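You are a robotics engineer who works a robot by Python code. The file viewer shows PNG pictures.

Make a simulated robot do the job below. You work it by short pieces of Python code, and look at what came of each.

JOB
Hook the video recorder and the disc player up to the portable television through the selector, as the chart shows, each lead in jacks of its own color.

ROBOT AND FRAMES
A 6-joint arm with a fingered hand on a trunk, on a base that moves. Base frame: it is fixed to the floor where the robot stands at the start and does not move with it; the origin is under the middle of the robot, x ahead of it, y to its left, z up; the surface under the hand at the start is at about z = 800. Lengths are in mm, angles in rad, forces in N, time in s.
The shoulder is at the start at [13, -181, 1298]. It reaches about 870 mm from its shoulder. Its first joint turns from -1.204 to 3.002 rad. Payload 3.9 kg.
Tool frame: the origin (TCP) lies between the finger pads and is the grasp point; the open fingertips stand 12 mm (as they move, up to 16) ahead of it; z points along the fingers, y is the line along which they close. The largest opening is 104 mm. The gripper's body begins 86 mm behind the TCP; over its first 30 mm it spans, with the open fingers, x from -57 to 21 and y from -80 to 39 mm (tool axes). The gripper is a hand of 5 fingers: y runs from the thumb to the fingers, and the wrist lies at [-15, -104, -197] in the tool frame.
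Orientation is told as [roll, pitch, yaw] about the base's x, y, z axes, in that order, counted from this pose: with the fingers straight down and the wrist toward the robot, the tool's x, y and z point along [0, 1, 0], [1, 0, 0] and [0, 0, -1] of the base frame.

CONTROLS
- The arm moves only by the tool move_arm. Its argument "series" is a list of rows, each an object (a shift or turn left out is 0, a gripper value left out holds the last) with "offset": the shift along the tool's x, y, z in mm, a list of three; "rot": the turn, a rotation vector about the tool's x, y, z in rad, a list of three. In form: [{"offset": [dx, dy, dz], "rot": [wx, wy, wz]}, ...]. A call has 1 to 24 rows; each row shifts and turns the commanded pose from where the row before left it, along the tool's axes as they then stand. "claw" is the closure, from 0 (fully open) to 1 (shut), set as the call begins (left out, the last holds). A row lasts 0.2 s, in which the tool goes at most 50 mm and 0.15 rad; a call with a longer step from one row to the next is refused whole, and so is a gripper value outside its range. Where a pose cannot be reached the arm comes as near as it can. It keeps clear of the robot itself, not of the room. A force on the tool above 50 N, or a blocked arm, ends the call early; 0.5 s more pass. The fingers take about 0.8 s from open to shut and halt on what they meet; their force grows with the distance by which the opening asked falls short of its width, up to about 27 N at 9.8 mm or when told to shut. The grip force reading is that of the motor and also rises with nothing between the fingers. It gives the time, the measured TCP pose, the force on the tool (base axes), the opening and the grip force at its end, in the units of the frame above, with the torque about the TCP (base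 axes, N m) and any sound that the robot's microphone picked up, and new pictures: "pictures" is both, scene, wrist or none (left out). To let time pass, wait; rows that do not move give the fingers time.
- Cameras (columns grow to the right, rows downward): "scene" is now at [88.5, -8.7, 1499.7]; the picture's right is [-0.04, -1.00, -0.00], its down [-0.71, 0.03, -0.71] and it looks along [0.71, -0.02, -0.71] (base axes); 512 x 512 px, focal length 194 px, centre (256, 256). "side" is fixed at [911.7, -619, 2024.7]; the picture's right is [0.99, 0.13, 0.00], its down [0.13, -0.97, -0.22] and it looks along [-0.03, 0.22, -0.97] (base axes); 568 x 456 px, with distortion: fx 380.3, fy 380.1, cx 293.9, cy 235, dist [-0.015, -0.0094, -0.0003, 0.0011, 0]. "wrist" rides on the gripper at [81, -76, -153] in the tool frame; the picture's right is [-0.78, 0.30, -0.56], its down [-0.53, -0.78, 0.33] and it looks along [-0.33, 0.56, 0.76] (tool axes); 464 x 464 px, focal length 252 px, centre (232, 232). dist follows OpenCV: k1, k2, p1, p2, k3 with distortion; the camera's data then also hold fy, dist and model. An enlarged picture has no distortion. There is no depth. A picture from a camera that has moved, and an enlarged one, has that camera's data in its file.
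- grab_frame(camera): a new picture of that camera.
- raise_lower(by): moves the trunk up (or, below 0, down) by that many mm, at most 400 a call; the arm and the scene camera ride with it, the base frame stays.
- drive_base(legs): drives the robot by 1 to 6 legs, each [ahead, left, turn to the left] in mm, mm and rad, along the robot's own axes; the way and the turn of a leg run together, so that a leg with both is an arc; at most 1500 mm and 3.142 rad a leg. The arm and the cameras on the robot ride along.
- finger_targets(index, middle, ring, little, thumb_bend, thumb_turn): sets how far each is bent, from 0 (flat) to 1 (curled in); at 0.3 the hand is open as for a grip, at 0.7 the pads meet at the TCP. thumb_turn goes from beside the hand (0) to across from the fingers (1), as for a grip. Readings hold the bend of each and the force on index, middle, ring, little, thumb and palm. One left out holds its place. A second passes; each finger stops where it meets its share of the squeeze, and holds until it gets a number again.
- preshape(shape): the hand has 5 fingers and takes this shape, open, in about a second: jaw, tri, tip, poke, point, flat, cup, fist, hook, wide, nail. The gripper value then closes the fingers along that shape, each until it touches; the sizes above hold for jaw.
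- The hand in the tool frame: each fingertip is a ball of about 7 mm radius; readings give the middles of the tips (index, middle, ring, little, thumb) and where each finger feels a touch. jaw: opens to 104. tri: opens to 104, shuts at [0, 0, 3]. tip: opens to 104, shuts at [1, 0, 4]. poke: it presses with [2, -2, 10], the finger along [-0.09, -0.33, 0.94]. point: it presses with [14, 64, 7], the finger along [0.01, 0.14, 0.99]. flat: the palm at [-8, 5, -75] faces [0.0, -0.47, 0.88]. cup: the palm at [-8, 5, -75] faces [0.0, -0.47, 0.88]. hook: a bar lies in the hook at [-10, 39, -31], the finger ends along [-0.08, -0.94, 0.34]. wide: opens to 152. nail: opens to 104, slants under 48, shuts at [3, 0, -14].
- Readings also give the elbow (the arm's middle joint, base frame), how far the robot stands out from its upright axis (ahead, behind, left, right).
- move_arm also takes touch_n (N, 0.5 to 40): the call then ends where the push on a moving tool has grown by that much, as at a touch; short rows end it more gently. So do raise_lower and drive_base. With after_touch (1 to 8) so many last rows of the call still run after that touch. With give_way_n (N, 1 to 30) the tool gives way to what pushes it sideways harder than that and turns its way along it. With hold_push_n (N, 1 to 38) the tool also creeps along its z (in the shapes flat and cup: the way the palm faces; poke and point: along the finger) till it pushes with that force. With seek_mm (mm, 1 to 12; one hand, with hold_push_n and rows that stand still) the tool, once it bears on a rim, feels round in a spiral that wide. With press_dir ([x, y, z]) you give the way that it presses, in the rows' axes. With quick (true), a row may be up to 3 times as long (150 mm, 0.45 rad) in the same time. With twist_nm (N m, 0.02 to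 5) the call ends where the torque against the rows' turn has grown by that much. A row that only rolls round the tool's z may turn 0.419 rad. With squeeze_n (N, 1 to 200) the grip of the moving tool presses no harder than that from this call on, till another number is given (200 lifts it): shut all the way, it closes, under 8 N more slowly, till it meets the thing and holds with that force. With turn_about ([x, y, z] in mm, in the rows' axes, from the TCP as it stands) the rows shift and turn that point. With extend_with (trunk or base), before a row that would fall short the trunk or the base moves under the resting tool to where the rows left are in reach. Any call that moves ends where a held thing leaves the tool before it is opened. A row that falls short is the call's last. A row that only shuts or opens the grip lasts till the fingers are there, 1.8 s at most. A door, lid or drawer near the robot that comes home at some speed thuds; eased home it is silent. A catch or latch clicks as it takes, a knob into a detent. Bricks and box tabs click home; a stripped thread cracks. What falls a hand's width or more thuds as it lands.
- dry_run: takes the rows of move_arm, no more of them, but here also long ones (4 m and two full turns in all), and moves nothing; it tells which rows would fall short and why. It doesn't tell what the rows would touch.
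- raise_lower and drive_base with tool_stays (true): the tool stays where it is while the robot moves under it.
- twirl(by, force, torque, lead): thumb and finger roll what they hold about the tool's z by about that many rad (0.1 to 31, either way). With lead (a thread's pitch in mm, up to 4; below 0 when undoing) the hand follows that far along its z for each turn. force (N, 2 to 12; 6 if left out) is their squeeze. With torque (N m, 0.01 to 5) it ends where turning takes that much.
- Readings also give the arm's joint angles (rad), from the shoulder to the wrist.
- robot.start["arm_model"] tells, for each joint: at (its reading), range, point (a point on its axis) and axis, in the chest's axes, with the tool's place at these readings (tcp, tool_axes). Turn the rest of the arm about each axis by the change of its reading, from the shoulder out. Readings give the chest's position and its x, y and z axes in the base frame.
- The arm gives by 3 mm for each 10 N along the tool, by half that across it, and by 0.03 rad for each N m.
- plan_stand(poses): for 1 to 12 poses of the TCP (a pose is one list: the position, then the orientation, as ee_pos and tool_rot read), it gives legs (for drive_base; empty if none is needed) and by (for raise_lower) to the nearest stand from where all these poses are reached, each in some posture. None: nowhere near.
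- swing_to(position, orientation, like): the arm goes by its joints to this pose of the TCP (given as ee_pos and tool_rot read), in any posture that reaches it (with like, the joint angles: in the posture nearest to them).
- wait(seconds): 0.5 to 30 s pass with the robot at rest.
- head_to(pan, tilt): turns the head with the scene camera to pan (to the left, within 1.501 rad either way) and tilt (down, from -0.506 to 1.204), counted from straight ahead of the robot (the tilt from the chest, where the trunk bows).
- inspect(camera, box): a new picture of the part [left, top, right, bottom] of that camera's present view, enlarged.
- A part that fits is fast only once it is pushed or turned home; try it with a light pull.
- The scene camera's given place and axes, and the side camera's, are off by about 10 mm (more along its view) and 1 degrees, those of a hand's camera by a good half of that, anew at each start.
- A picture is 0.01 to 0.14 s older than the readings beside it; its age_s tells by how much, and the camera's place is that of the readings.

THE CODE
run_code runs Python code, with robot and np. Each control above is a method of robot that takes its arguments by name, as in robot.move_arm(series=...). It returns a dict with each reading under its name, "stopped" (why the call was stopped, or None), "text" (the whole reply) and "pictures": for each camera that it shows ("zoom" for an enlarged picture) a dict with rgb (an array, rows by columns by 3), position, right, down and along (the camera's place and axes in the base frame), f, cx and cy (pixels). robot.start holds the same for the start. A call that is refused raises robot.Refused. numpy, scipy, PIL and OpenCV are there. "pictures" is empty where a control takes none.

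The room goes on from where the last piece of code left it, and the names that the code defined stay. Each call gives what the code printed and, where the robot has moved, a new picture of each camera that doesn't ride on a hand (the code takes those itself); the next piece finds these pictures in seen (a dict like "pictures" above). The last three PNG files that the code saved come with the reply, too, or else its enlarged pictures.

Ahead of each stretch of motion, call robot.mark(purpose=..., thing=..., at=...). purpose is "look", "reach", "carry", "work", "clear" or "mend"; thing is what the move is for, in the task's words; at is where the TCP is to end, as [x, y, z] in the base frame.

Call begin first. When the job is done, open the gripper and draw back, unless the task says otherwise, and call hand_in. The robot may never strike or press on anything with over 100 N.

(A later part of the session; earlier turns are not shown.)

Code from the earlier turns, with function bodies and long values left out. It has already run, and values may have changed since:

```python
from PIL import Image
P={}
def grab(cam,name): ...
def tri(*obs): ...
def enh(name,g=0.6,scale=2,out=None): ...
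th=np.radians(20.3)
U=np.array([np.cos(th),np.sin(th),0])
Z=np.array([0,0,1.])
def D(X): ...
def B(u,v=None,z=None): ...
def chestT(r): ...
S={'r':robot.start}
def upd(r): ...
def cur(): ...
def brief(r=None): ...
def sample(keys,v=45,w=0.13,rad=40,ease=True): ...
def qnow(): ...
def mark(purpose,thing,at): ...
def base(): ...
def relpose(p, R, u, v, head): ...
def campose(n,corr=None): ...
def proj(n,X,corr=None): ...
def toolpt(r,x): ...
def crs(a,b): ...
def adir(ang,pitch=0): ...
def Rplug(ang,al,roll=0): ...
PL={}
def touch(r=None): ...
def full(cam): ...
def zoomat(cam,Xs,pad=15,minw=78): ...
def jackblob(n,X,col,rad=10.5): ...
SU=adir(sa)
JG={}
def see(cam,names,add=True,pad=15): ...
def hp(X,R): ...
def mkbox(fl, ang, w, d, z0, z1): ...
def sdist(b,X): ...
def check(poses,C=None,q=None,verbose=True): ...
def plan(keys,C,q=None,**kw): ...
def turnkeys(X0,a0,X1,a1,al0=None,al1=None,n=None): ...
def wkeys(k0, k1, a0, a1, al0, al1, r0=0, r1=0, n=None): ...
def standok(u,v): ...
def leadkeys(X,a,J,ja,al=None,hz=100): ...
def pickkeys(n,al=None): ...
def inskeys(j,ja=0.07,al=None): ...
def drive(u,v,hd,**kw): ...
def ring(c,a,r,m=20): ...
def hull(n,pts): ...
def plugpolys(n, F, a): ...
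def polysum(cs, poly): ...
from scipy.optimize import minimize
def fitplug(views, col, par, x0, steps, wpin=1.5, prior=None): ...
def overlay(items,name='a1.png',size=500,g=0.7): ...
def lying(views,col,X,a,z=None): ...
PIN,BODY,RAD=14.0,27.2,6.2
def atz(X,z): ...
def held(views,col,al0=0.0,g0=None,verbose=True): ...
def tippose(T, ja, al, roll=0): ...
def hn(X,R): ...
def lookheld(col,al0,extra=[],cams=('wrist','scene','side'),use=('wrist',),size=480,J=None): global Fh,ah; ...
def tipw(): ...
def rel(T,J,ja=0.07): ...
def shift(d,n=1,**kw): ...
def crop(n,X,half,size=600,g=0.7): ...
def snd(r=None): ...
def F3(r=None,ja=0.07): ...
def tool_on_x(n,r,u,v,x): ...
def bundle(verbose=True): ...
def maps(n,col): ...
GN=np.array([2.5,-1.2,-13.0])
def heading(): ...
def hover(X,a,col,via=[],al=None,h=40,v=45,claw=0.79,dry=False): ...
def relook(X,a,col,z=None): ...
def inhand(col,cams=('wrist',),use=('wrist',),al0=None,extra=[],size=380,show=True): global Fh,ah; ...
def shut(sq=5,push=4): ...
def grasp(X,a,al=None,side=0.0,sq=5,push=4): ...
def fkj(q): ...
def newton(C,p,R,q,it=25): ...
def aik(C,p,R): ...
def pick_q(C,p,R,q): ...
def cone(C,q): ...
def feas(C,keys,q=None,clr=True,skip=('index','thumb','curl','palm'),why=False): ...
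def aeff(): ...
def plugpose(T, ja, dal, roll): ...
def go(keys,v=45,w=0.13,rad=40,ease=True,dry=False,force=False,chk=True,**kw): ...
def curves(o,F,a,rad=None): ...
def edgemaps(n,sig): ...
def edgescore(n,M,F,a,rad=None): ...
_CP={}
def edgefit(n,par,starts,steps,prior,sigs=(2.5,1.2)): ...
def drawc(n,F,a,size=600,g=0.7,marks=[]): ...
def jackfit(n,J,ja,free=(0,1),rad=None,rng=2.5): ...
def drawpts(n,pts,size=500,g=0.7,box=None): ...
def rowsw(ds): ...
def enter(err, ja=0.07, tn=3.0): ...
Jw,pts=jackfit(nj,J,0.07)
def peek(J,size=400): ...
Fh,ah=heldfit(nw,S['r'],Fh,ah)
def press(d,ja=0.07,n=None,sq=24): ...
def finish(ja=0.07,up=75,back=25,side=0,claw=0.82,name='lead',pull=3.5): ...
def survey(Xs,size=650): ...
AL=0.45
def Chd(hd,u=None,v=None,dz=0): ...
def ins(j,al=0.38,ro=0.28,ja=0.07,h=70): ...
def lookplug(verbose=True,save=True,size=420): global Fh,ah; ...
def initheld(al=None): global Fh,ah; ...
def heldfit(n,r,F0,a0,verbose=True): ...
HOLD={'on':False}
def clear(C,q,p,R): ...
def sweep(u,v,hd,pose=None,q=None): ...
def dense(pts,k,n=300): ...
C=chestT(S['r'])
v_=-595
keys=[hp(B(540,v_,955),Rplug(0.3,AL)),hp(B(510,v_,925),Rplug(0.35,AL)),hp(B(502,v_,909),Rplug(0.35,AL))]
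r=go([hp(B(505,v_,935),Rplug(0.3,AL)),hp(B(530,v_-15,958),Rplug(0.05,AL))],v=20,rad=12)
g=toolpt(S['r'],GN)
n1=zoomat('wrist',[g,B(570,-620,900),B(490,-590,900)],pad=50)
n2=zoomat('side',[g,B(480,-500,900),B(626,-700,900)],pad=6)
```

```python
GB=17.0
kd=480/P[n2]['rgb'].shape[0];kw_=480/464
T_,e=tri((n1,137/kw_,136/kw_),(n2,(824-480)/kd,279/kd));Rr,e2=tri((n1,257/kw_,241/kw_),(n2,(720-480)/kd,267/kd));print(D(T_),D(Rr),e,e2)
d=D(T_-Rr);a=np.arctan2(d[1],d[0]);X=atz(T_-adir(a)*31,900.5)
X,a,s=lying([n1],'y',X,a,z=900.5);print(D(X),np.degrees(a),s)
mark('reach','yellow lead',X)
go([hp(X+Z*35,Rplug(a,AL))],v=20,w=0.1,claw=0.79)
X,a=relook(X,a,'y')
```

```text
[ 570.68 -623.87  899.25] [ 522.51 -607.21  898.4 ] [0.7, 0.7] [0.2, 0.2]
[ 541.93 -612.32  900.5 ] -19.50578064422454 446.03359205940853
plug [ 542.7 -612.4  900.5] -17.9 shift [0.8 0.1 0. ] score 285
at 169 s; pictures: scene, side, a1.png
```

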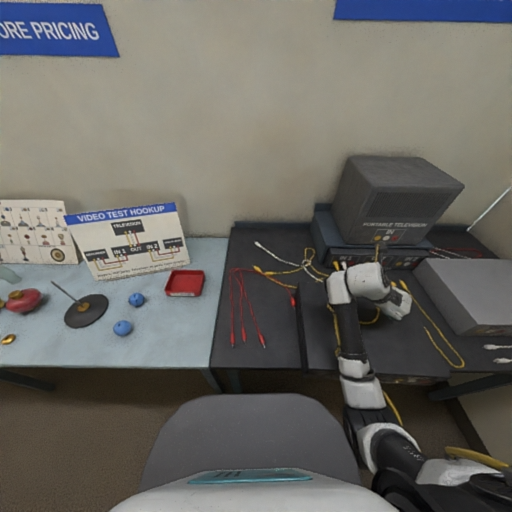

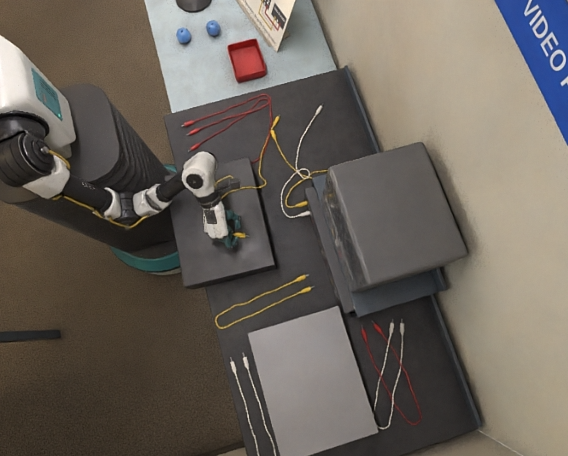

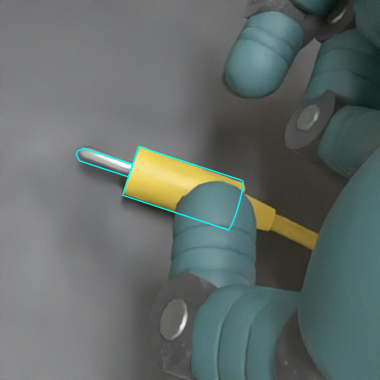

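```python
def lineup(J,ja=0.07,size=450,scene=False,jfit=True):
    global Jw
    nw=lookplug(save=False);p,R=cur()
    nj=zoomat('wrist',[J,tipw()],pad=15)
    Jw,pts=jackfit(nj,J,ja) if jfit else (J,np.zeros((0,2)));err=rel(tipw(),Jw,ja)
    print('jack by wrist',rel(Jw,J,ja).round(1),'tip rel',err.round(1),'axis',rel(R@ah,0,ja).round(2),S['r']['finger forces'],touch())
    nd=zoomat('side',[J],pad=5);ims=[drawc(nw,p+R@Fh,R@ah,size),drawpts(nj,np.vstack([pts,proj(nj,[tipw(),tipw()-adir(ja)*err[0]])]),size),drawpts(nd,proj(nd,[tipw(),J]),size,box=(proj(nd,J),70))]
    if scene:
        ns=zoomat('scene',[J],pad=5);ims.append(drawpts(ns,proj(ns,[tipw(),J]),size,box=(proj(ns,J),70)))
    Image.fromarray(np.hstack(ims)).save('a1.png');return err
if grasp(X,a,sq=6):
    initheld();HOLD['on']=True;J=JG['oY']
    k=plugpose(J-SU*17,0.07,-0.03,0.0);mark('carry','yellow lead',plugpose(J+SU*14,0.07,0,0)[0])
    p,R=cur()
    keys=[(p+Z*35,R),(k[0]+Z*92-SU*12,k[1]),(k[0]+Z*30,k[1]),k];go(keys,dry=True)
    r=go(keys,v=30,rad=30)
    if not r['stopped']: err=lineup(J,scene=True,size=380)
```

```text
down G [ 543.1 -611.6  902.5] [-0.5, 1.3, 3.5] ['touch: [[-3.5, 21.5, -7.9], -, -, -, [-2.3, -20.9, -7.5]]']
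shut G [ 542.2 -612.1  901. ] gap 9.0 [7.0, 0.1, 0.0, 0.0, 4.6, 0.0] ['touch: [[0.1, 7.9, -11.1], -, -, -, [2.0, -7.5, -14.6]]'] [0.9, 0.4, 2.5]
n 8 err 0 margin 0.13 maxdq 0.19 end [ 0.57  0.31  0.    1.01 -0.38 -1.16  1.72] | clear [('palm-rec', 13, 7), ('plug-sel', 15, 7), ('plug-rec', 22, 0), ('fore-rec', 27, 7), ('curl-rec', 28, 0)]
  min cone 0.4
held [20.7]: ahead 17.6 off [-1.2  0.2  2.9] al 23.1 yaw -0.7
jack by wrist [0.4 0.3 0. ] tip rel [-15.   -1.3  -1.2] axis [1.   0.01 0.02] [3.6, 0.0, 0.0, 0.1, 3.5, 0.1] ['touch: [[2.7, 3.5, -11.7], -, -, -, [2.2, -7.4, -14.0]]']
at 175 s; pictures: scene, side, a1.png
```

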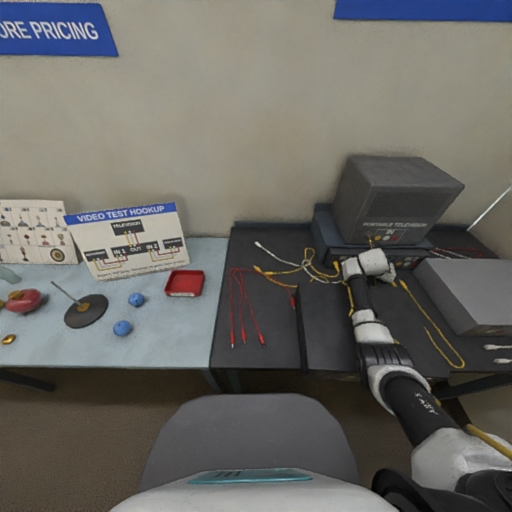

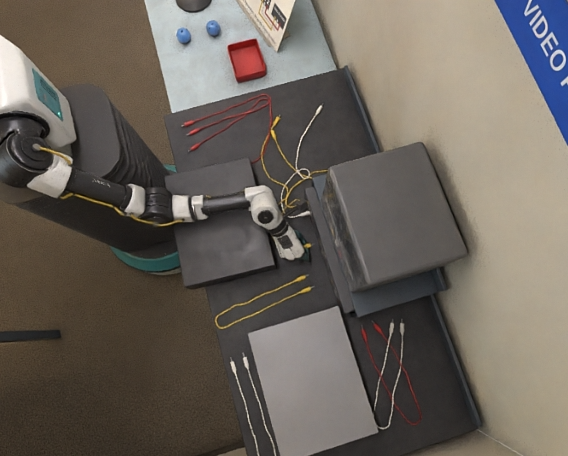

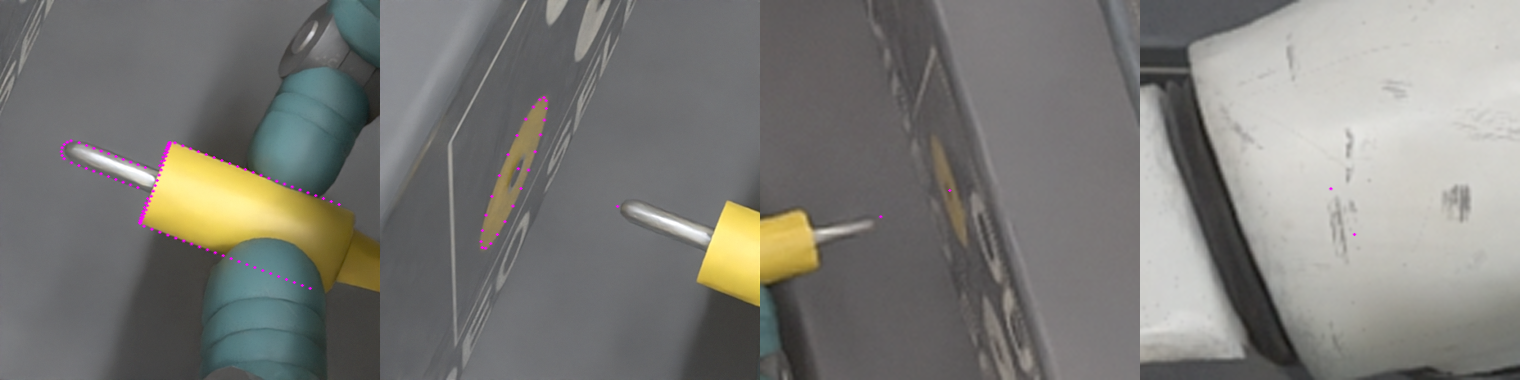

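```python
def viewoff(cam,ja,k=3):
    # shift of the held plug in this view against my model, as a unit normal n (in ahead,left,up) and a value
    p,R=cur();F=p+R@Fh;a=R@ah;vals=[]
    for i in range(k):
        n=zoomat(cam,[F+adir(ja+np.pi/2)*(i-1)*12],pad=5);_CP[n]=campose(n);o=_CP[n][0];vd=(F-o)/np.linalg.norm(F-o);e=crs(vd,a);e/=np.linalg.norm(e);f=crs(e,vd)
        M=edgemaps(n,1.0);g=np.arange(-4,4.1,0.5);x=max((np.array([i_,j]) for i_ in g for j in g),key=lambda x:edgescore(n,M,F+e*x[0]+f*x[1],a))
        s=minimize(lambda x:-edgescore(n,M,F+e*x[0]+f*x[1],a),x,method='Nelder-Mead',options=dict(initial_simplex=np.vstack([x,x+0.3*np.eye(2)]),xatol=0.02,fatol=0.002));vals.append(np.r_[s.x,-s.fun])
    vals=np.array(vals);m=np.median(vals,0);return rel(e,0,ja),m,vals,(n,F+e*m[0]+f*m[1],a)
def fuse(err,J,ja=0.07,cams=('side',),aim=0.7):
    p,R=cur();nw_=full('wrist');o=campose(nw_)[0];vd=J-o;e=crs(vd/np.linalg.norm(vd),adir(ja));e=rel(e/np.linalg.norm(e),0,ja)[1:]
    A=[e/0.3,np.array([0,1.])/1.1];bb=[e@err[1:]/0.3,(err[2]-aim)/1.1];e0=rel(tipw(),J,ja)
    for c in cams:
        n_,m,vals,_=viewoff(c,ja);print(c,'normal',n_[1:].round(2),'shifts',vals[:,0].round(1),'along',m[1].round(1),'score',m[2].round(1))
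        sg=0.5 if c=='side' else 0.9;A.append(n_[1:]/sg);bb.append((n_[1:]@e0[1:]+m[0])/sg)
    x=np.linalg.lstsq(np.array(A),np.array(bb),rcond=None)[0];out=np.r_[err[0],x];print('fused',out.round(1));return out
err2=fuse(err,J)
mark('work','yellow lead',cur()[0]+SU*29)
dep=enter(err2);nw,nd=peek(J);lookplug(save=False);print('tip rel',rel(tipw(),J))
```

```text
side normal [-0.98 -0.17] shifts [-0.   0.1  0.2] along -0.7 score 19.2
fused [-15.   -1.2  -1.3]
enter: stopped True moved [22.   3.3 -1.6] depth 7.0 F [-1.1 -0.  -1. ] [4.4, 0.0, 0.0, 0.0, 3.7, 0.0] []
held [24.5]: ahead 14.8 off [-1.1  0.6  2.9] al 20.2 yaw 3.7
tip rel [ 4.59 -0.36 -1.32]
at 178 s; pictures: scene, side, a1.png
```

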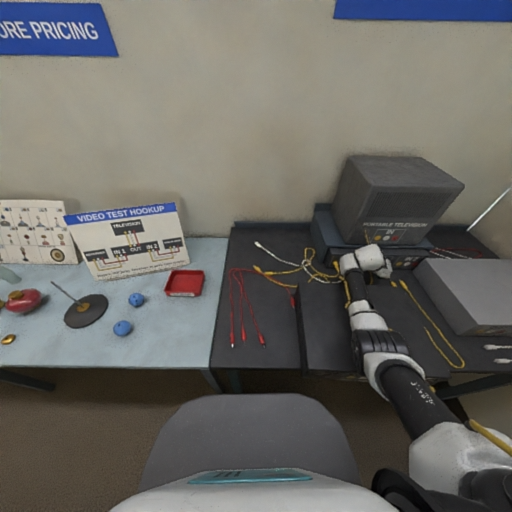

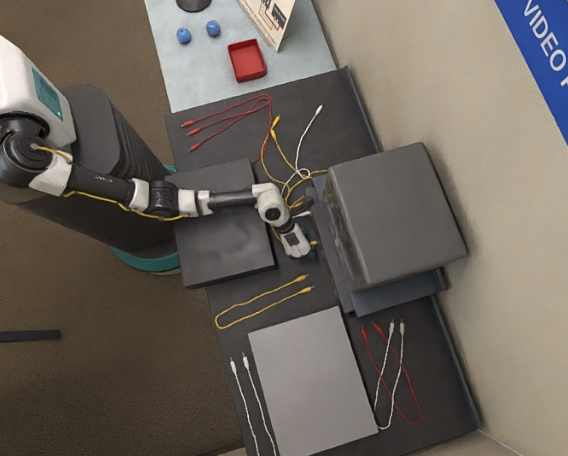

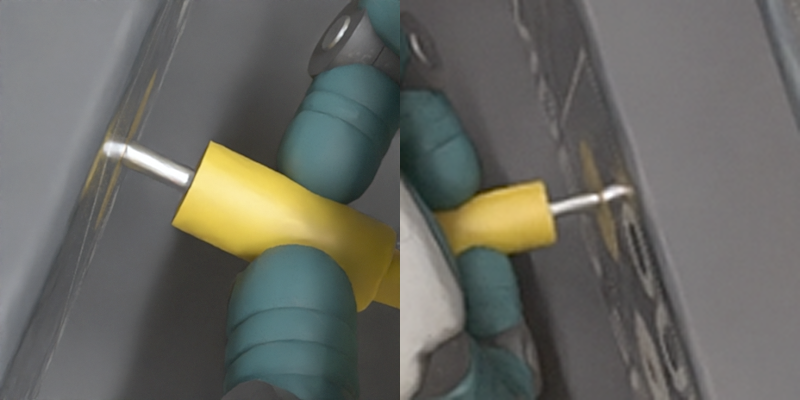

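```python
def press(d,ja=0.07,n=None,sq=24,square=True):
    p0,R=cur();n=n or max(3,int(np.ceil(d/1.7)));ax=rel(R@ah,0,ja);lev=(Fh-GN)@ah+PIN-3
    if square and np.hypot(ax[1],ax[2])>0.035:
        c=(adir(ja+np.pi/2)*ax[1]+Z*ax[2])*lev;upd(robot.move_arm(series=rowsw([c+adir(ja)*0.5])));print('square',rel(c,0,ja).round(1),F3(ja=ja))
    r=upd(robot.move_arm(series=rowsw([adir(ja)*d/n]*n),give_way_n=1.0,squeeze_n=sq,claw=1.0))
    print('press: moved',rel(cur()[0],p0,ja).round(1),'F',F3(ja=ja),r['finger forces'],snd(),r['stopped']);return r
r=press(14);nw,nd=peek(J,320)
```

```text
square [ 0.  -1.7  1.8] [ 0.5 -0.2  0.3]
press: moved [ 6.3 -3.   3.5] F [-9.9  1.8 -0.6] [20.9, 0.0, 0.0, 0.0, 21.8, 0.1] [] None
at 181 s; pictures: scene, side, a1.png
```

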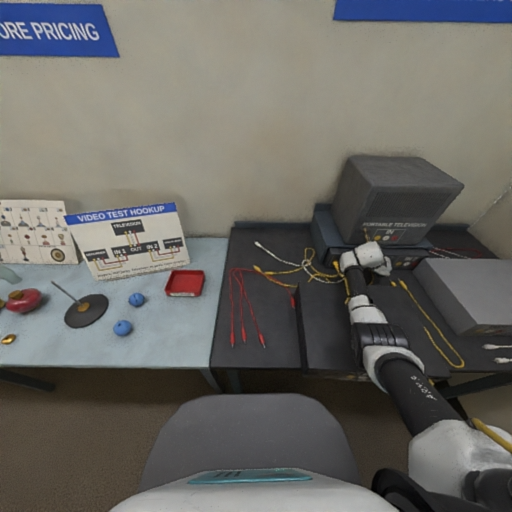

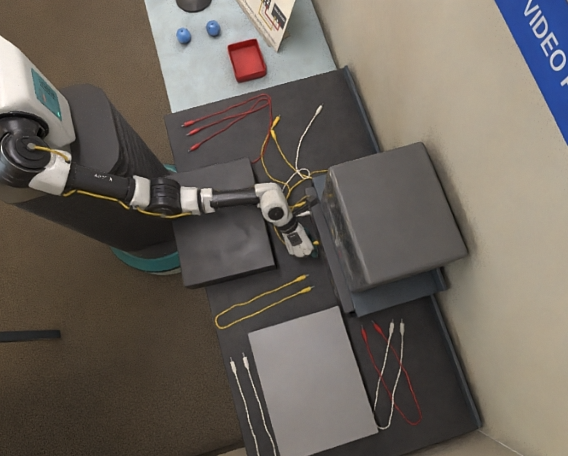

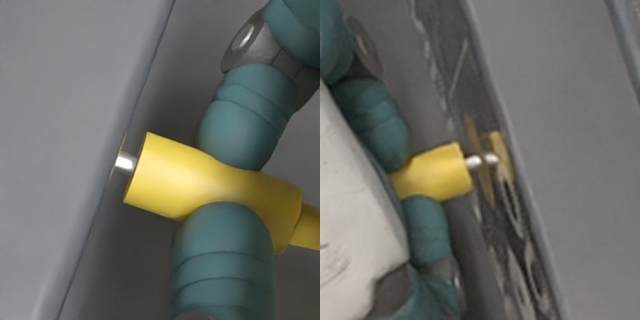

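```python
lookplug(save=False);print('axis',rel(cur()[1]@ah,0),'tip rel',rel(tipw(),J))
r=press(6,square=False);nw,nd=peek(J,320)
```

```text
held [22.7]: ahead 13.8 off [-1.3 -0.8  2.9] al 23.4 yaw -1.4
axis [1.   0.02 0.01] tip rel [9.87 0.62 0.45]
press: moved [ 5.1 -1.4  1. ] F [-13.3   2.4  -0.7] [20.7, 0.0, 0.0, 0.0, 23.4, 0.0] ['heard: snap'] None
at 182 s; pictures: scene, side, a1.png
```

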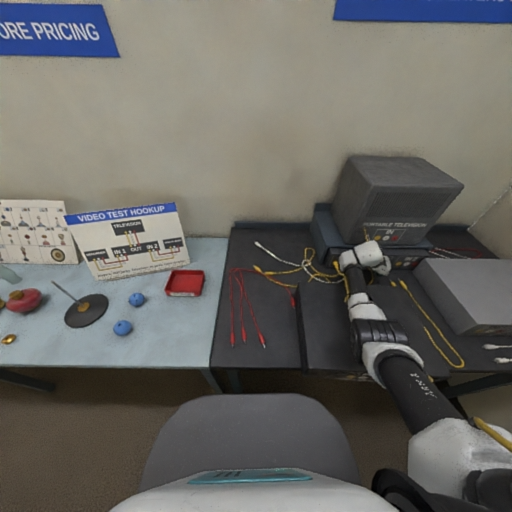

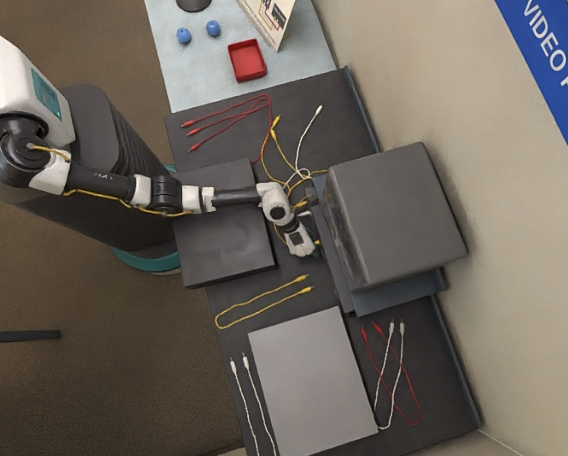

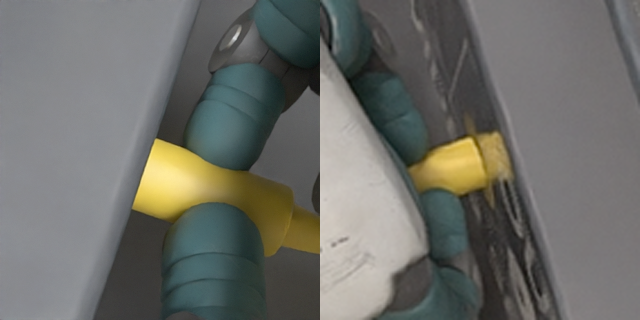

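```python
HOLD['on']=False
finish(name='yellow lead',up=100,back=25,side=40)
nd=survey([B(600,-700,800),B(950,-150,800),B(400,-130,800)],700)
```

```text
pull: F [ 4.7 -1.  -1. ] moved [-1.7  2.3 -1.5] []
open gap 19.3 [0.1, 0.0, 0.0, 0.0, 0.0, 0.0] [-0.2  0.5  0.1] []
[]
at 186 s; pictures: scene, side, a1.png
```

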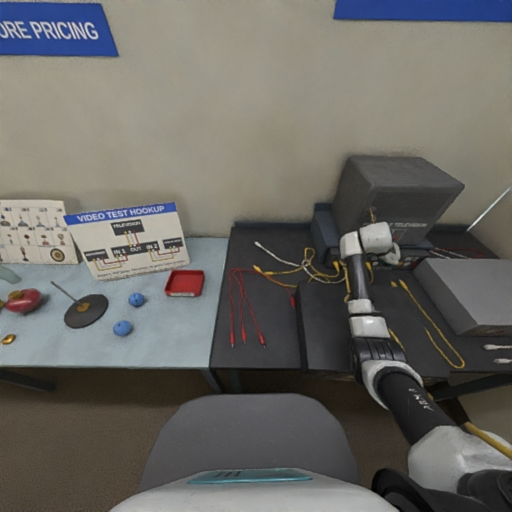

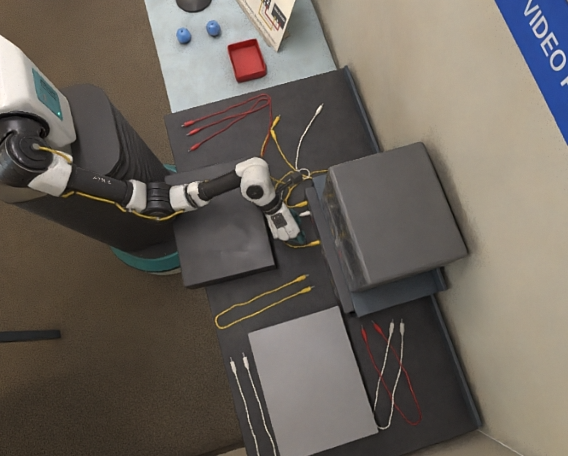

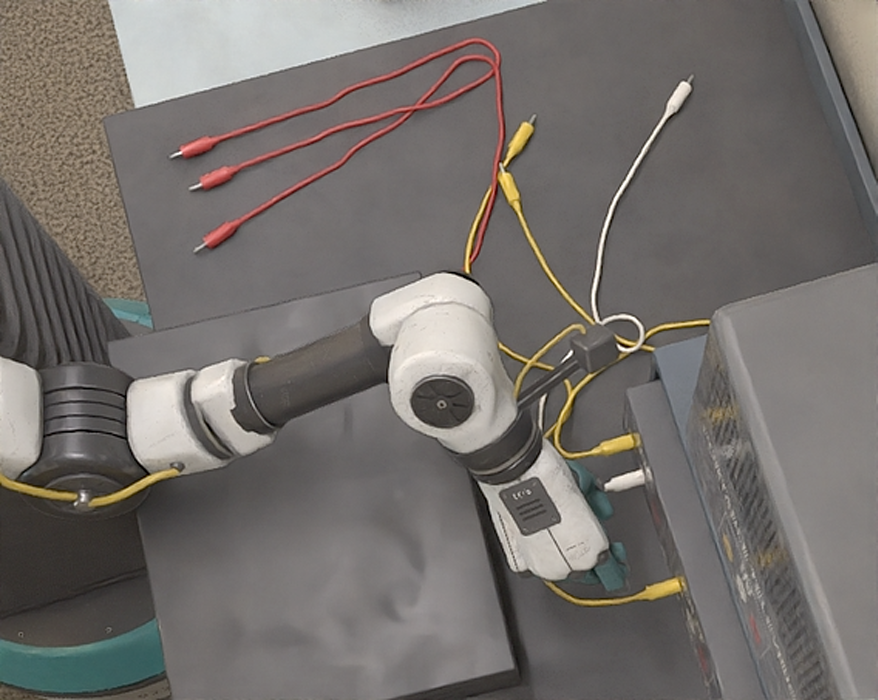

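```python
nd=zoomat('side',[B(420,-290,800),B(520,-130,800)],pad=10)
PL['red3']=(B(452,-250,806.2),np.radians(212))
for n in ('red1','red2','red3'):
    X,a,s=lying([nd],'r',*PL[n]);PL[n]=(X+2*adir(a),a%(2*np.pi));print(n,D(X).round(),round(np.degrees(a)),round(s))
X,a=PL['red2']
for dz in (0,50,100):
  for hd in (0.5,0.65,0.8,0.95):
    C=Chd(hd,dz=dz)
    print(dz,hd,feas(C,[hp(X+Z*h,Rplug(a,AL)) for h in (60,0)],why=True),end=' ')
  print('| ins',[feas(Chd(hd,dz=dz),ins('i1R',al=0.42,ro=0.28),why=True) for hd in (0.15,0.3,0.45)])
```

```text
red1 [ 436. -155.  806.] 190 441
red2 [ 449. -191.  806.] 194 431
red3 [ 443. -249.  806.] 205 437
0 0.5 (-1, 'start') 0 0.65 (-0.0, 'upper-rec') 0 0.8 (0.32, 'lim') 0 0.95 (0.13, 'sing') | ins [(0.19, 'cam-tv'), (0.19, 'cam-tv'), (0.19, 'cam-tv')]
50 0.5 (-1, 'start') 50 0.65 (0.19, 'lim') 50 0.8 (0.45, 'lim') 50 0.95 (0.38, 'lim') | ins [(0.19, 'cam-tv'), (0.19, 'cam-tv'), (0.19, 'cam-tv')]
100 0.5 (0.08, 'lim') 100 0.65 (0.25, 'lim') 100 0.8 (0.5, 'lim') 100 0.95 (0.52, 'lim') | ins [(0.19, 'cam-tv'), (0.19, 'cam-tv'), (0.19, 'cam-tv')]
at 186 s; pictures: 455_zoom.png
```

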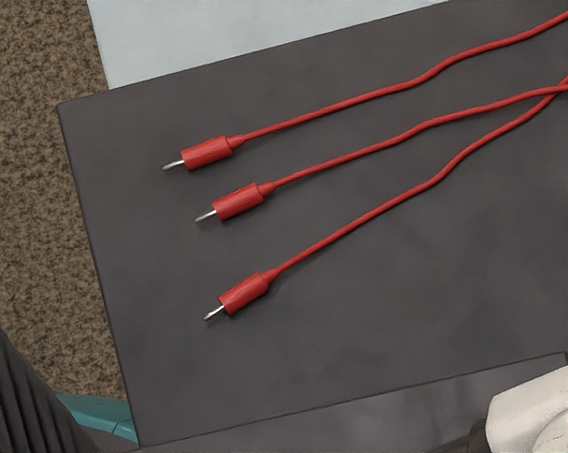

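```python
import inspect as _i, types, time
a=grab('side','a1.png'); b=grab('scene','a2.png')
brief()
print(type(a))
enh('a1.png',out='a1.png') if False else None
```

```text
t 186.4 stop None D [ 729.5 -641.5  932.3] rpy [0.42, 0.004, -1.147] F [ 0.2 -0.2  0.3] M [0.02, 0.01, 0.04] gap 18.7 ff [0.0, 0.0, 0.0, 0.0, 0.1, 0.0] q [0.607, 0.271, 0.0, 1.342, -0.391, -1.497, 1.587]
<class 'dict'>
at 186 s; pictures: a1.png.png, a2.png.png
```

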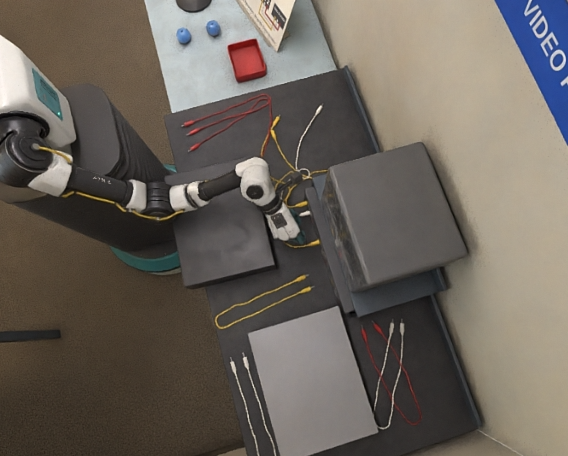

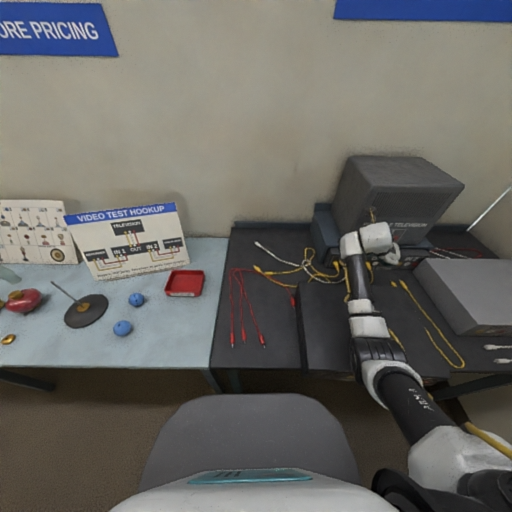

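```python
nd=zoomat('side',[B(420,-130,806),B(930,-130,806),B(420,-420,806),B(800,-620,806)],pad=8)
overlay([(nd,[],[])],size=800,name='a1.png')
ns=zoomat('scene',[B(420,-130,806),B(930,-130,806),B(420,-420,806),B(800,-620,806)],pad=8)
overlay([(ns,[],[])],size=800,name='a2.png')
nd=zoomat('side',[B(420,-700,806),B(1080,-700,806),B(420,-1300,806),B(1080,-1300,806)],pad=8)
overlay([(nd,[],[])],size=800,name='a3.png')
```

```text
at 186 s; pictures: a1.png, a2.png, a3.png
```

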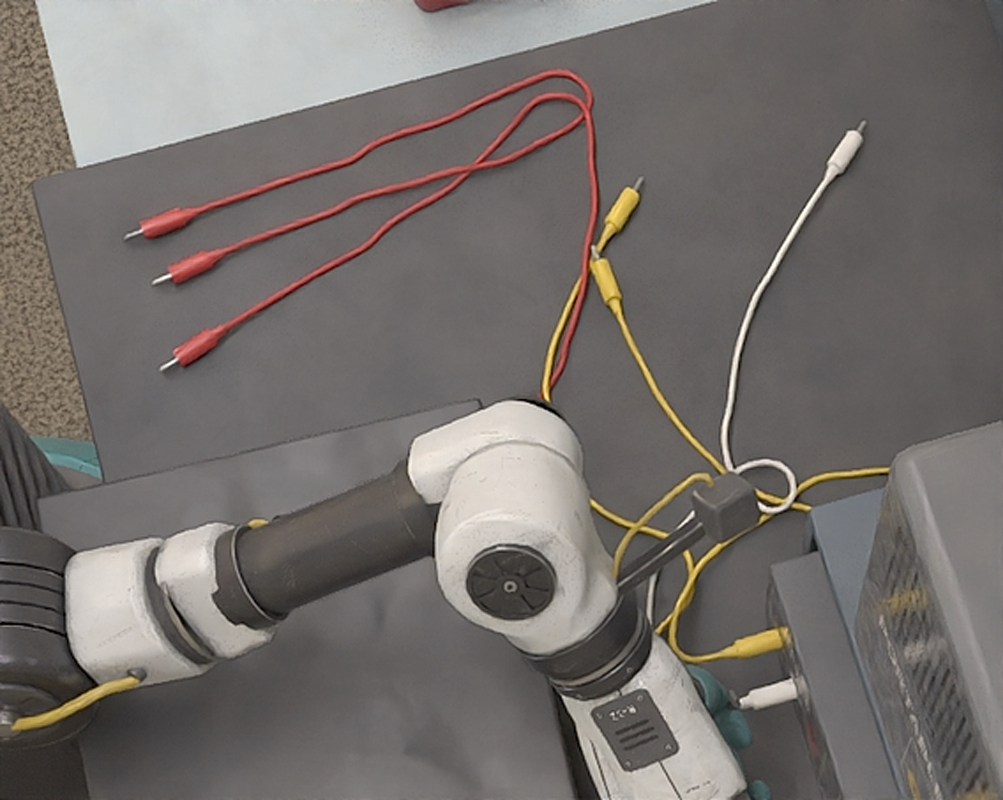

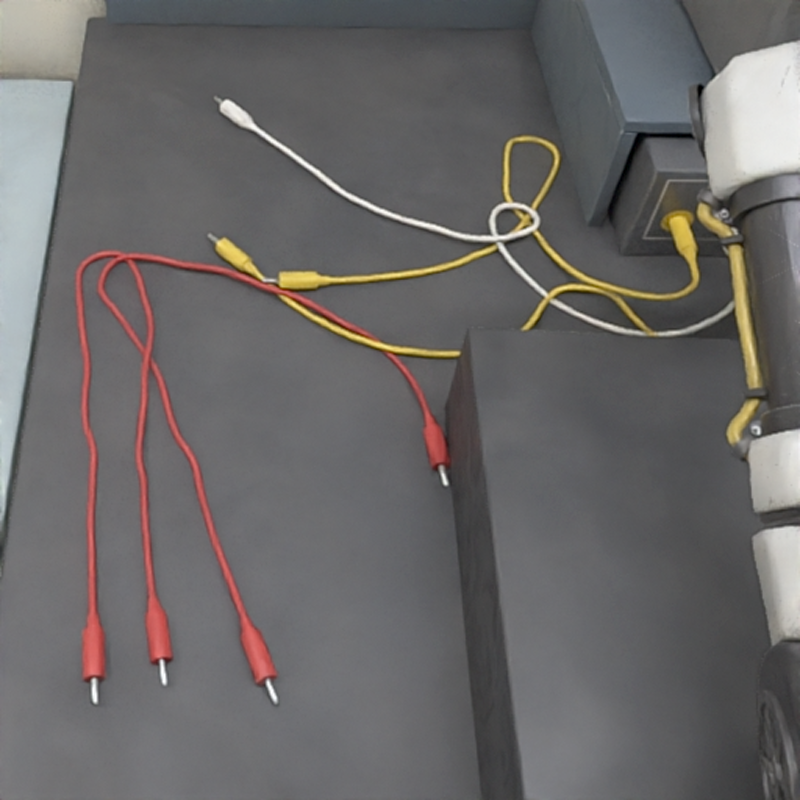

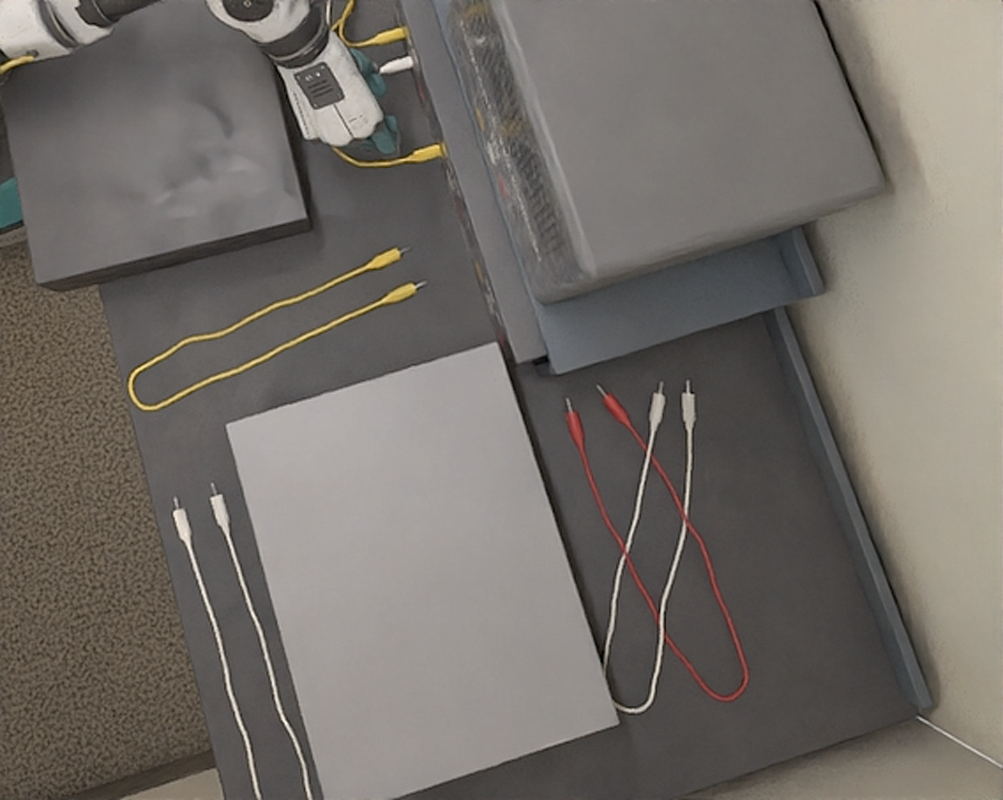

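```python
nd=zoomat('side',[B(640,-150,803),B(760,-150,803),B(700,-240,803)],pad=3)
overlay([(nd,[],[])],size=800,name='a1.png',g=0.9)
ns=zoomat('scene',[B(640,-150,803),B(760,-150,803),B(700,-240,803)],pad=3,minw=60)
overlay([(ns,[],[])],size=800,name='a2.png',g=0.9)
```

```text
at 186 s; pictures: a1.png, a2.png
```

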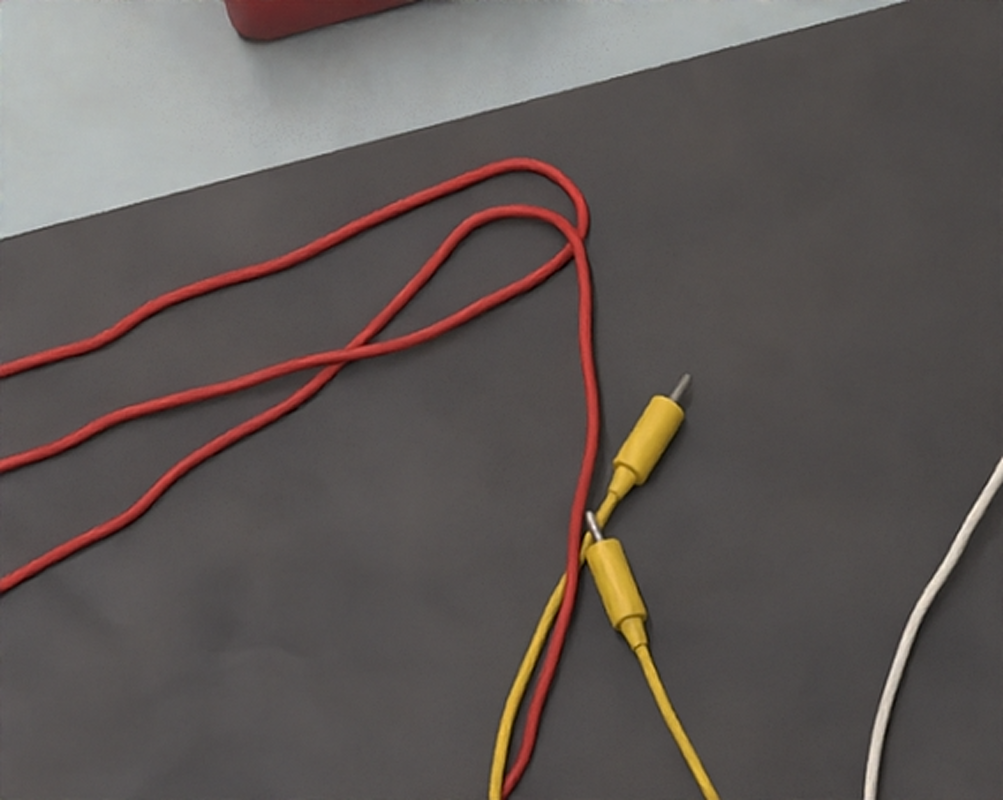

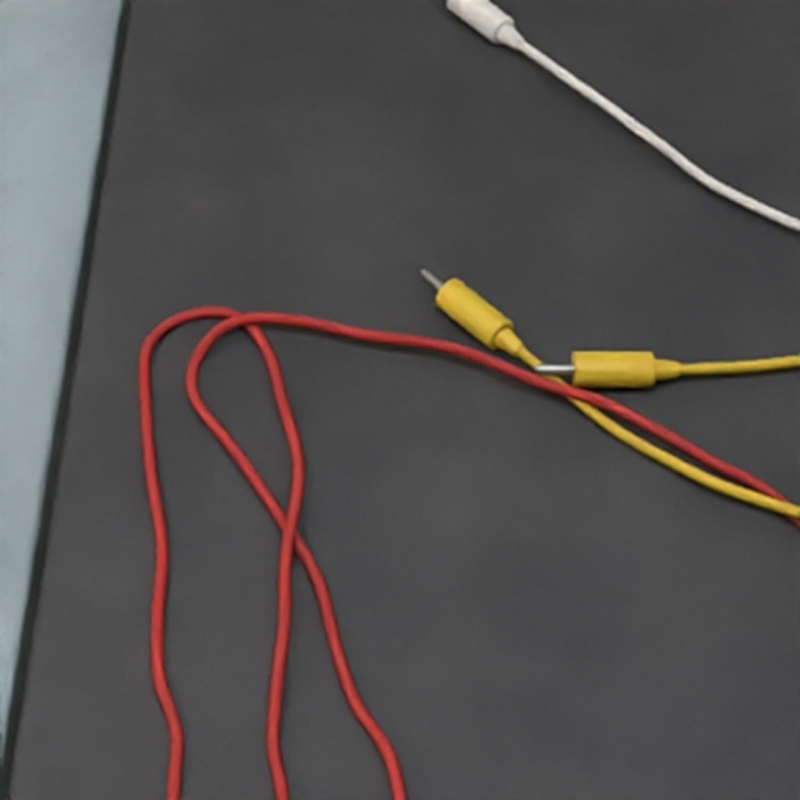

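```python
X,a=PL['red2']
nd=zoomat('side',[X,PL['red1'][0],PL['red3'][0]],pad=10);ns=zoomat('scene',[X,PL['red1'][0],PL['red3'][0]],pad=10)
out=[]
for n in ['red1','red2','red3']:
    X1,a1,s=lying([nd,ns],'r',*PL[n]);PL[n]=(X1,a1);print(n,D(X1).round(1),np.degrees(a1).round(1),s);out.append((X1+GB*adir(a1),adir(a1)))
overlay([(nd,out,[]),(ns,out,[])],size=400)
for (u,v) in [(99,-244),(80,-280),(60,-200),(110,-330),(40,-300)]:
  for hd in (0.5,0.65,0.8,0.95):
    print((u,v),standok(u,v),hd,[feas(Chd(hd,u,v,dz),pickkeys('red2'),why=True) for dz in (0,50,100)],[feas(Chd(hd,u,v,dz),ins('i1R',0.42),why=True) for dz in (0,50)])
```

```text
red1 [ 438.  -154.7  806.2] 190.3 869.7880279451731
red2 [ 450.7 -190.   806.2] 194.7 857.343773196943
red3 [ 444.2 -247.9  806.2] 204.6 863.6175363319941
(99, -244) True 0.5 [(-1, 'start'), (-1, 'path'), (-1, 'path')] [(-1, 'start'), (0.19, 'cam-tv')]
(99, -244) True 0.65 [(0.02, 'upper-rec'), (0.16, 'lim'), (0.19, 'lim')] [(-1, 'start'), (-1, 'start')]
(99, -244) True 0.8 [(0.26, 'lim'), (0.36, 'lim'), (0.49, 'lim')] [(-1, 'start'), (-1, 'start')]
(99, -244) True 0.95 [(-1, 'path'), (0.29, 'sing'), (0.42, 'lim')] [(-1, 'start'), (-1, 'start')]
(80, -280) True 0.5 [(-1, 'path'), (-1, 'path'), (0.0, 'lim')] [(0.19, 'cam-tv'), (0.19, 'cam-tv')]
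(80, -280) True 0.65 [(-0.05, 'upper-rec'), (0.07, 'lim'), (0.14, 'lim')] [(-1, 'start'), (-1, 'start')]
(80, -280) True 0.8 [(0.04, 'upper-rec'), (0.37, 'lim'), (0.37, 'lim')] [(-1, 'start'), (-1, 'start')]
(80, -280) True 0.95 [(0.29, 'lim'), (0.38, 'lim'), (0.51, 'lim')] [(-1, 'start'), (-1, 'start')]
(60, -200) True 0.5 [(-1, 'path'), (-1, 'path'), (0.04, 'lim')] [(0.11, 'sing'), (0.19, 'cam-tv')]
(60, -200) True 0.65 [(0.27, 'lim'), (0.28, 'lim'), (0.27, 'lim')] [(-1, 'start'), (-1, 'start')]
(60, -200) True 0.8 [(0.37, 'lim'), (0.46, 'lim'), (0.54, 'lim')] [(-1, 'start'), (-1, 'start')]
(60, -200) True 0.95 [(-1, 'path'), (-1, 'path'), (0.48, 'sing')] [(-1, 'start'), (-1, 'start')]
(110, -330) True 0.5 [(-1, 'path'), (-1, 'path'), (0.0, 'lim')] [(0.19, 'cam-tv'), (0.19, 'cam-tv')]
(110, -330) True 0.65 [(-1, 'path'), (-1, 'path'), (0.09, 'lim')] [(-1, 'start'), (-1, 'start')]
(110, -330) True 0.8 [(-0.23, 'upper-rec'), (0.2, 'lim'), (0.26, 'lim')] [(-1, 'start'), (-1, 'start')]
(110, -330) True 0.95 [(0.1, 'upper-rec'), (0.36, 'lim'), (0.49, 'lim')] [(-1, 'start'), (-1, 'start')]
(40, -300) True 0.5 [(-1, 'path'), (-1, 'path'), (0.04, 'lim')] [(0.19, 'cam-tv'), (0.19, 'cam-tv')]
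(40, -300) True 0.65 [(0.0, 'lim'), (0.06, 'lim'), (0.14, 'lim')] [(-1, 'start'), (0.19, 'cam-tv')]
(40, -300) True 0.8 [(0.1, 'upper-rec'), (0.29, 'lim'), (0.32, 'lim')] [(-1, 'start'), (-1, 'start')]
(40, -300) True 0.95 [(0.44, 'lim'), (0.54, 'lim'), (0.6, 'lim')] [(-1, 'start'), (-1, 'start')]
at 186 s; pictures: a1.png
```

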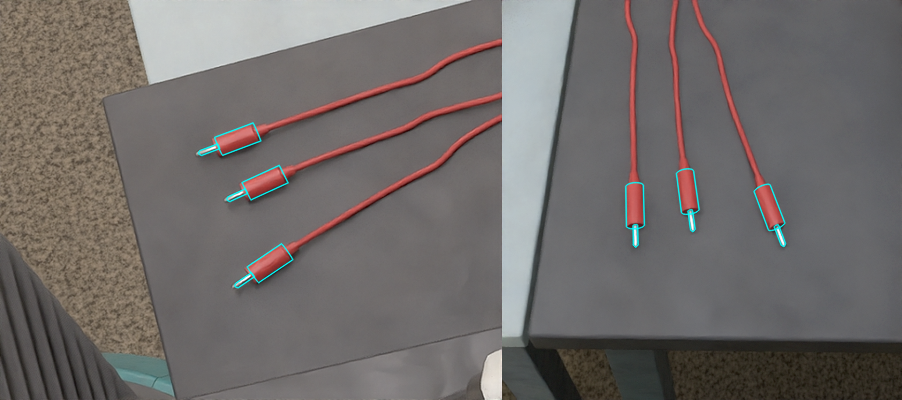

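```python
X,a=PL['red2'];HD=0.8
b0=D(base()[0]);u0,v0=b0[:2]
mid=hp(B(570,-230,1000),Rplug(np.radians(110),AL))
pre=relpose(*mid,u0,v0,HD)
p,R=cur();h0=heading();print('h0',np.degrees(h0),D(pre[0]))
k1=(p+Z*50-U*35,R)
keys1=[k1]+wkeys(k1,pre,h0,np.radians(110)-(HD-(base()[1]-th)),AL,AL)
keys1[-1]=pre
o=go(keys1,dry=True);qpre=o[1][-1]
print(sweep(u0,v0,HD,pre,qpre))
hov=hp(X+Z*100,Rplug(a,AL))
keys2=wkeys(mid,hov,np.radians(110),a,AL,AL)+[hp(X+Z*40,Rplug(a,AL)),hp(X,Rplug(a,AL))]
print([D(k[0]).round() for k in keys2])
o2=check(sample([mid]+keys2),Chd(HD),qpre);print(min(cone(None,q) for q in o2[1]))
```

```text
h0 3.9817408984945772 [ 469.86 -535.04  987.21]
 row 7 err 15.6 [ 550. -566.  987.]
 row 8 err 33.3 [ 519. -553.  987.]
 row 9 err 51.9 [ 485. -541.  987.]
 row 10 err 61.9 [ 470. -535.  987.]
n 11 err 61.9 margin 0.03 maxdq 0.32 end [-0.4   1.18  0.    2.48  0.4  -1.2   1.56] | clear []
  min cone 0.0
(103, ('curl', 'rec'), np.float64(0.0))
[array([ 542., -195.,  968.]), array([ 513., -177.,  950.]), array([ 485., -170.,  931.]), array([ 462., -175.,  912.]), array([ 447., -190.,  893.]), array([ 447., -190.,  833.]), array([ 447., -190.,  793.])]
 row 0 err 59.0 [ 564. -219.  983.]
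 row 1 err 52.6 [ 552. -206.  975.]
 row 2 err 45.9 [ 540. -195.  967.]
 row 3 err 39.8 [ 528. -186.  959.]
 row 4 err 33.1 [ 516. -179.  951.]
 row 5 err 25.9 [ 504. -175.  944.]
 row 6 err 18.0 [ 492. -172.  936.]
 row 7 err 9.7 [ 481. -171.  928.]
 row 8 err 1.2 [ 471. -173.  920.]
n 15 err 59.0 margin 0.03 maxdq 0.4 end [-0.16  0.6   0.    2.02  1.33 -1.51 -0.57] | clear [('curl-desk', 2, 14), ('thumb-desk', 5, 14), ('index-desk', 5, 14), ('palm-desk', 23, 14), ('upper-rec', 25, 14)]
1.6736838355981043e-07
at 186 s; pictures: none, as the robot has not moved
```

```python
res=[]
p,R=cur();k1=(p+Z*30-U*30,R);dh=HD-(base()[1]-th);C0=chestT(S['r']);C1=Chd(HD)
for hm in (60,80,100,130):
  for um in (600,650,700):
    for vm in (-260,-200,-140):
      for zm_ in (950,990):
        mid=hp(B(um,vm,zm_),Rplug(np.radians(hm),AL));pre=relpose(*mid,u0,v0,HD)
        ks1=[k1]+wkeys(k1,pre,h0,np.radians(hm)-dh,AL,AL,n=4)
        m1,Q=feas(C0,ks1,qnow(),skip=())
        if m1<0.1: continue
        m2,Q2=feas(C1,wkeys(mid,hov,np.radians(hm),a,AL,AL),Q[-1])
        res.append((round(min(m1,m2),2),round(m1,2),round(m2,2),hm,um,vm,zm_,D(pre[0]).round()))
res.sort(key=lambda x:-x[0])
for r_ in res[:14]: print(r_)
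```

```text
(np.float64(0.26), np.float64(0.39), np.float64(0.26), 100, 700, -140, 950, array([ 628., -551.,  937.]))
(np.float64(0.26), np.float64(0.39), np.float64(0.26), 100, 700, -140, 990, array([ 628., -551.,  977.]))
(np.float64(0.26), np.float64(0.39), np.float64(0.26), 130, 650, -140, 950, array([ 588., -517.,  937.]))
(np.float64(0.26), np.float64(0.37), np.float64(0.26), 130, 650, -140, 990, array([ 588., -517.,  977.]))
(np.float64(0.26), np.float64(0.39), np.float64(0.26), 130, 700, -140, 950, array([ 626., -550.,  937.]))
(np.float64(0.26), np.float64(0.39), np.float64(0.26), 130, 700, -140, 990, array([ 626., -550.,  977.]))
(np.float64(0.25), np.float64(0.37), np.float64(0.25), 80, 700, -200, 950, array([ 590., -598.,  937.]))
(np.float64(0.24), np.float64(0.31), np.float64(0.24), 60, 700, -260, 950, array([ 551., -645.,  937.]))
(np.float64(0.24), np.float64(0.31), np.float64(0.24), 100, 650, -140, 950, array([ 590., -518.,  937.]))
(np.float64(0.24), np.float64(0.26), np.float64(0.24), 130, 600, -140, 950, array([ 550., -485.,  937.]))
(np.float64(0.23), np.float64(0.3), np.float64(0.23), 80, 700, -200, 990, array([ 590., -598.,  977.]))
(np.float64(0.21), np.float64(0.25), np.float64(0.21), 100, 650, -140, 990, array([ 590., -518.,  977.]))
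(np.float64(0.2), np.float64(0.22), np.float64(0.2), 80, 650, -200, 950, array([ 551., -565.,  937.]))
(np.float64(0.18), np.float64(0.18), np.float64(0.26), 130, 700, -200, 950, array([ 587., -595.,  937.]))
at 186 s; pictures: none, as the robot has not moved
```

```python
hm=np.radians(130);mid=hp(B(650,-145,985),Rplug(hm,AL));pre=relpose(*mid,u0,v0,HD)
keys1=[k1]+wkeys(k1,pre,h0,hm-dh,AL,AL)
o=go(keys1,dry=True);sw=sweep(u0,v0,HD,pre,o[1][-1]);print(sw)
assert o[0]<1 and sw[0]>25
mark('reach','red lead',X)
go(keys1,claw=0.79);drive(u0,v0,HD)
via=wkeys(cur(),hp(X+Z*85,Rplug(a,AL)),hm,a,AL,AL)[:-1]
hover(X,a,'r',via=via,dry=True);brief()
```

```text
n 14 err 0 margin 0.38 maxdq 0.14 end [-0.06  1.13  0.    2.14  1.07 -0.95  0.79] | clear []
  min cone 0.17
(88, ('curl', 'rec'), np.float64(0.0))
base [ 101. -245.] 0.783 None
n 11 err 0 margin 0.31 maxdq 0.14 end [-0.12  0.66  0.    2.11  1.39 -1.54 -0.47] | clear []
  min cone 0.18
t 192.5 stop None D [ 649.1 -153.5  969.4] rpy [0.452, -0.005, 1.033] F [ 0.4 -0.8  0.9] M [0.0, -0.01, 0.0] gap 21.8 ff [0.0, 0.0, 0.1, 0.0, 0.0, 0.0] q [-0.04, 1.087, 0.0, 2.143, 1.04, -0.995, 0.782]
at 192 s; pictures: scene, side
```

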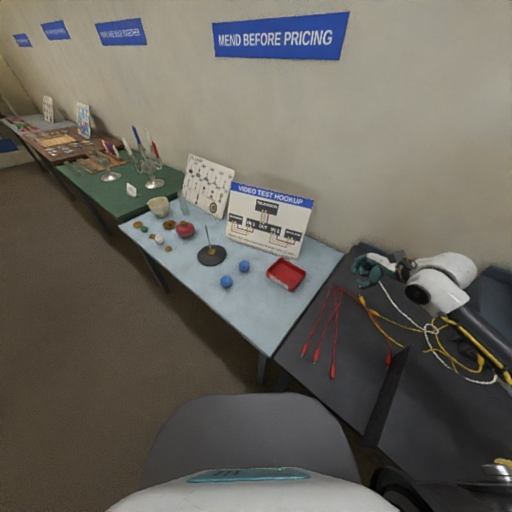

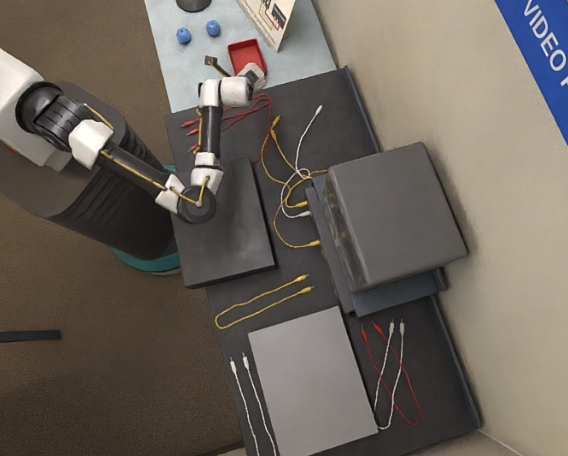

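```python
X,a=hover(X,a,'r',via=via);brief()
```

```text
plug [ 452.1 -189.6  806.2] 195.6 shift [-1.5 -0.1  0. ] score 229
t 195.1 stop None D [ 447.2 -190.5  833.6] rpy [0.448, -0.002, 2.184] F [ 0.4 -0.9 -0.9] M [-0.01, 0.02, 0.0] gap 21.8 ff [0.0, 0.0, 0.0, 0.1, 0.2, 0.0] q [-0.124, 0.654, 0.0, 2.124, 1.389, -1.548, -0.456]
at 195 s; pictures: scene, side, a1.png
```

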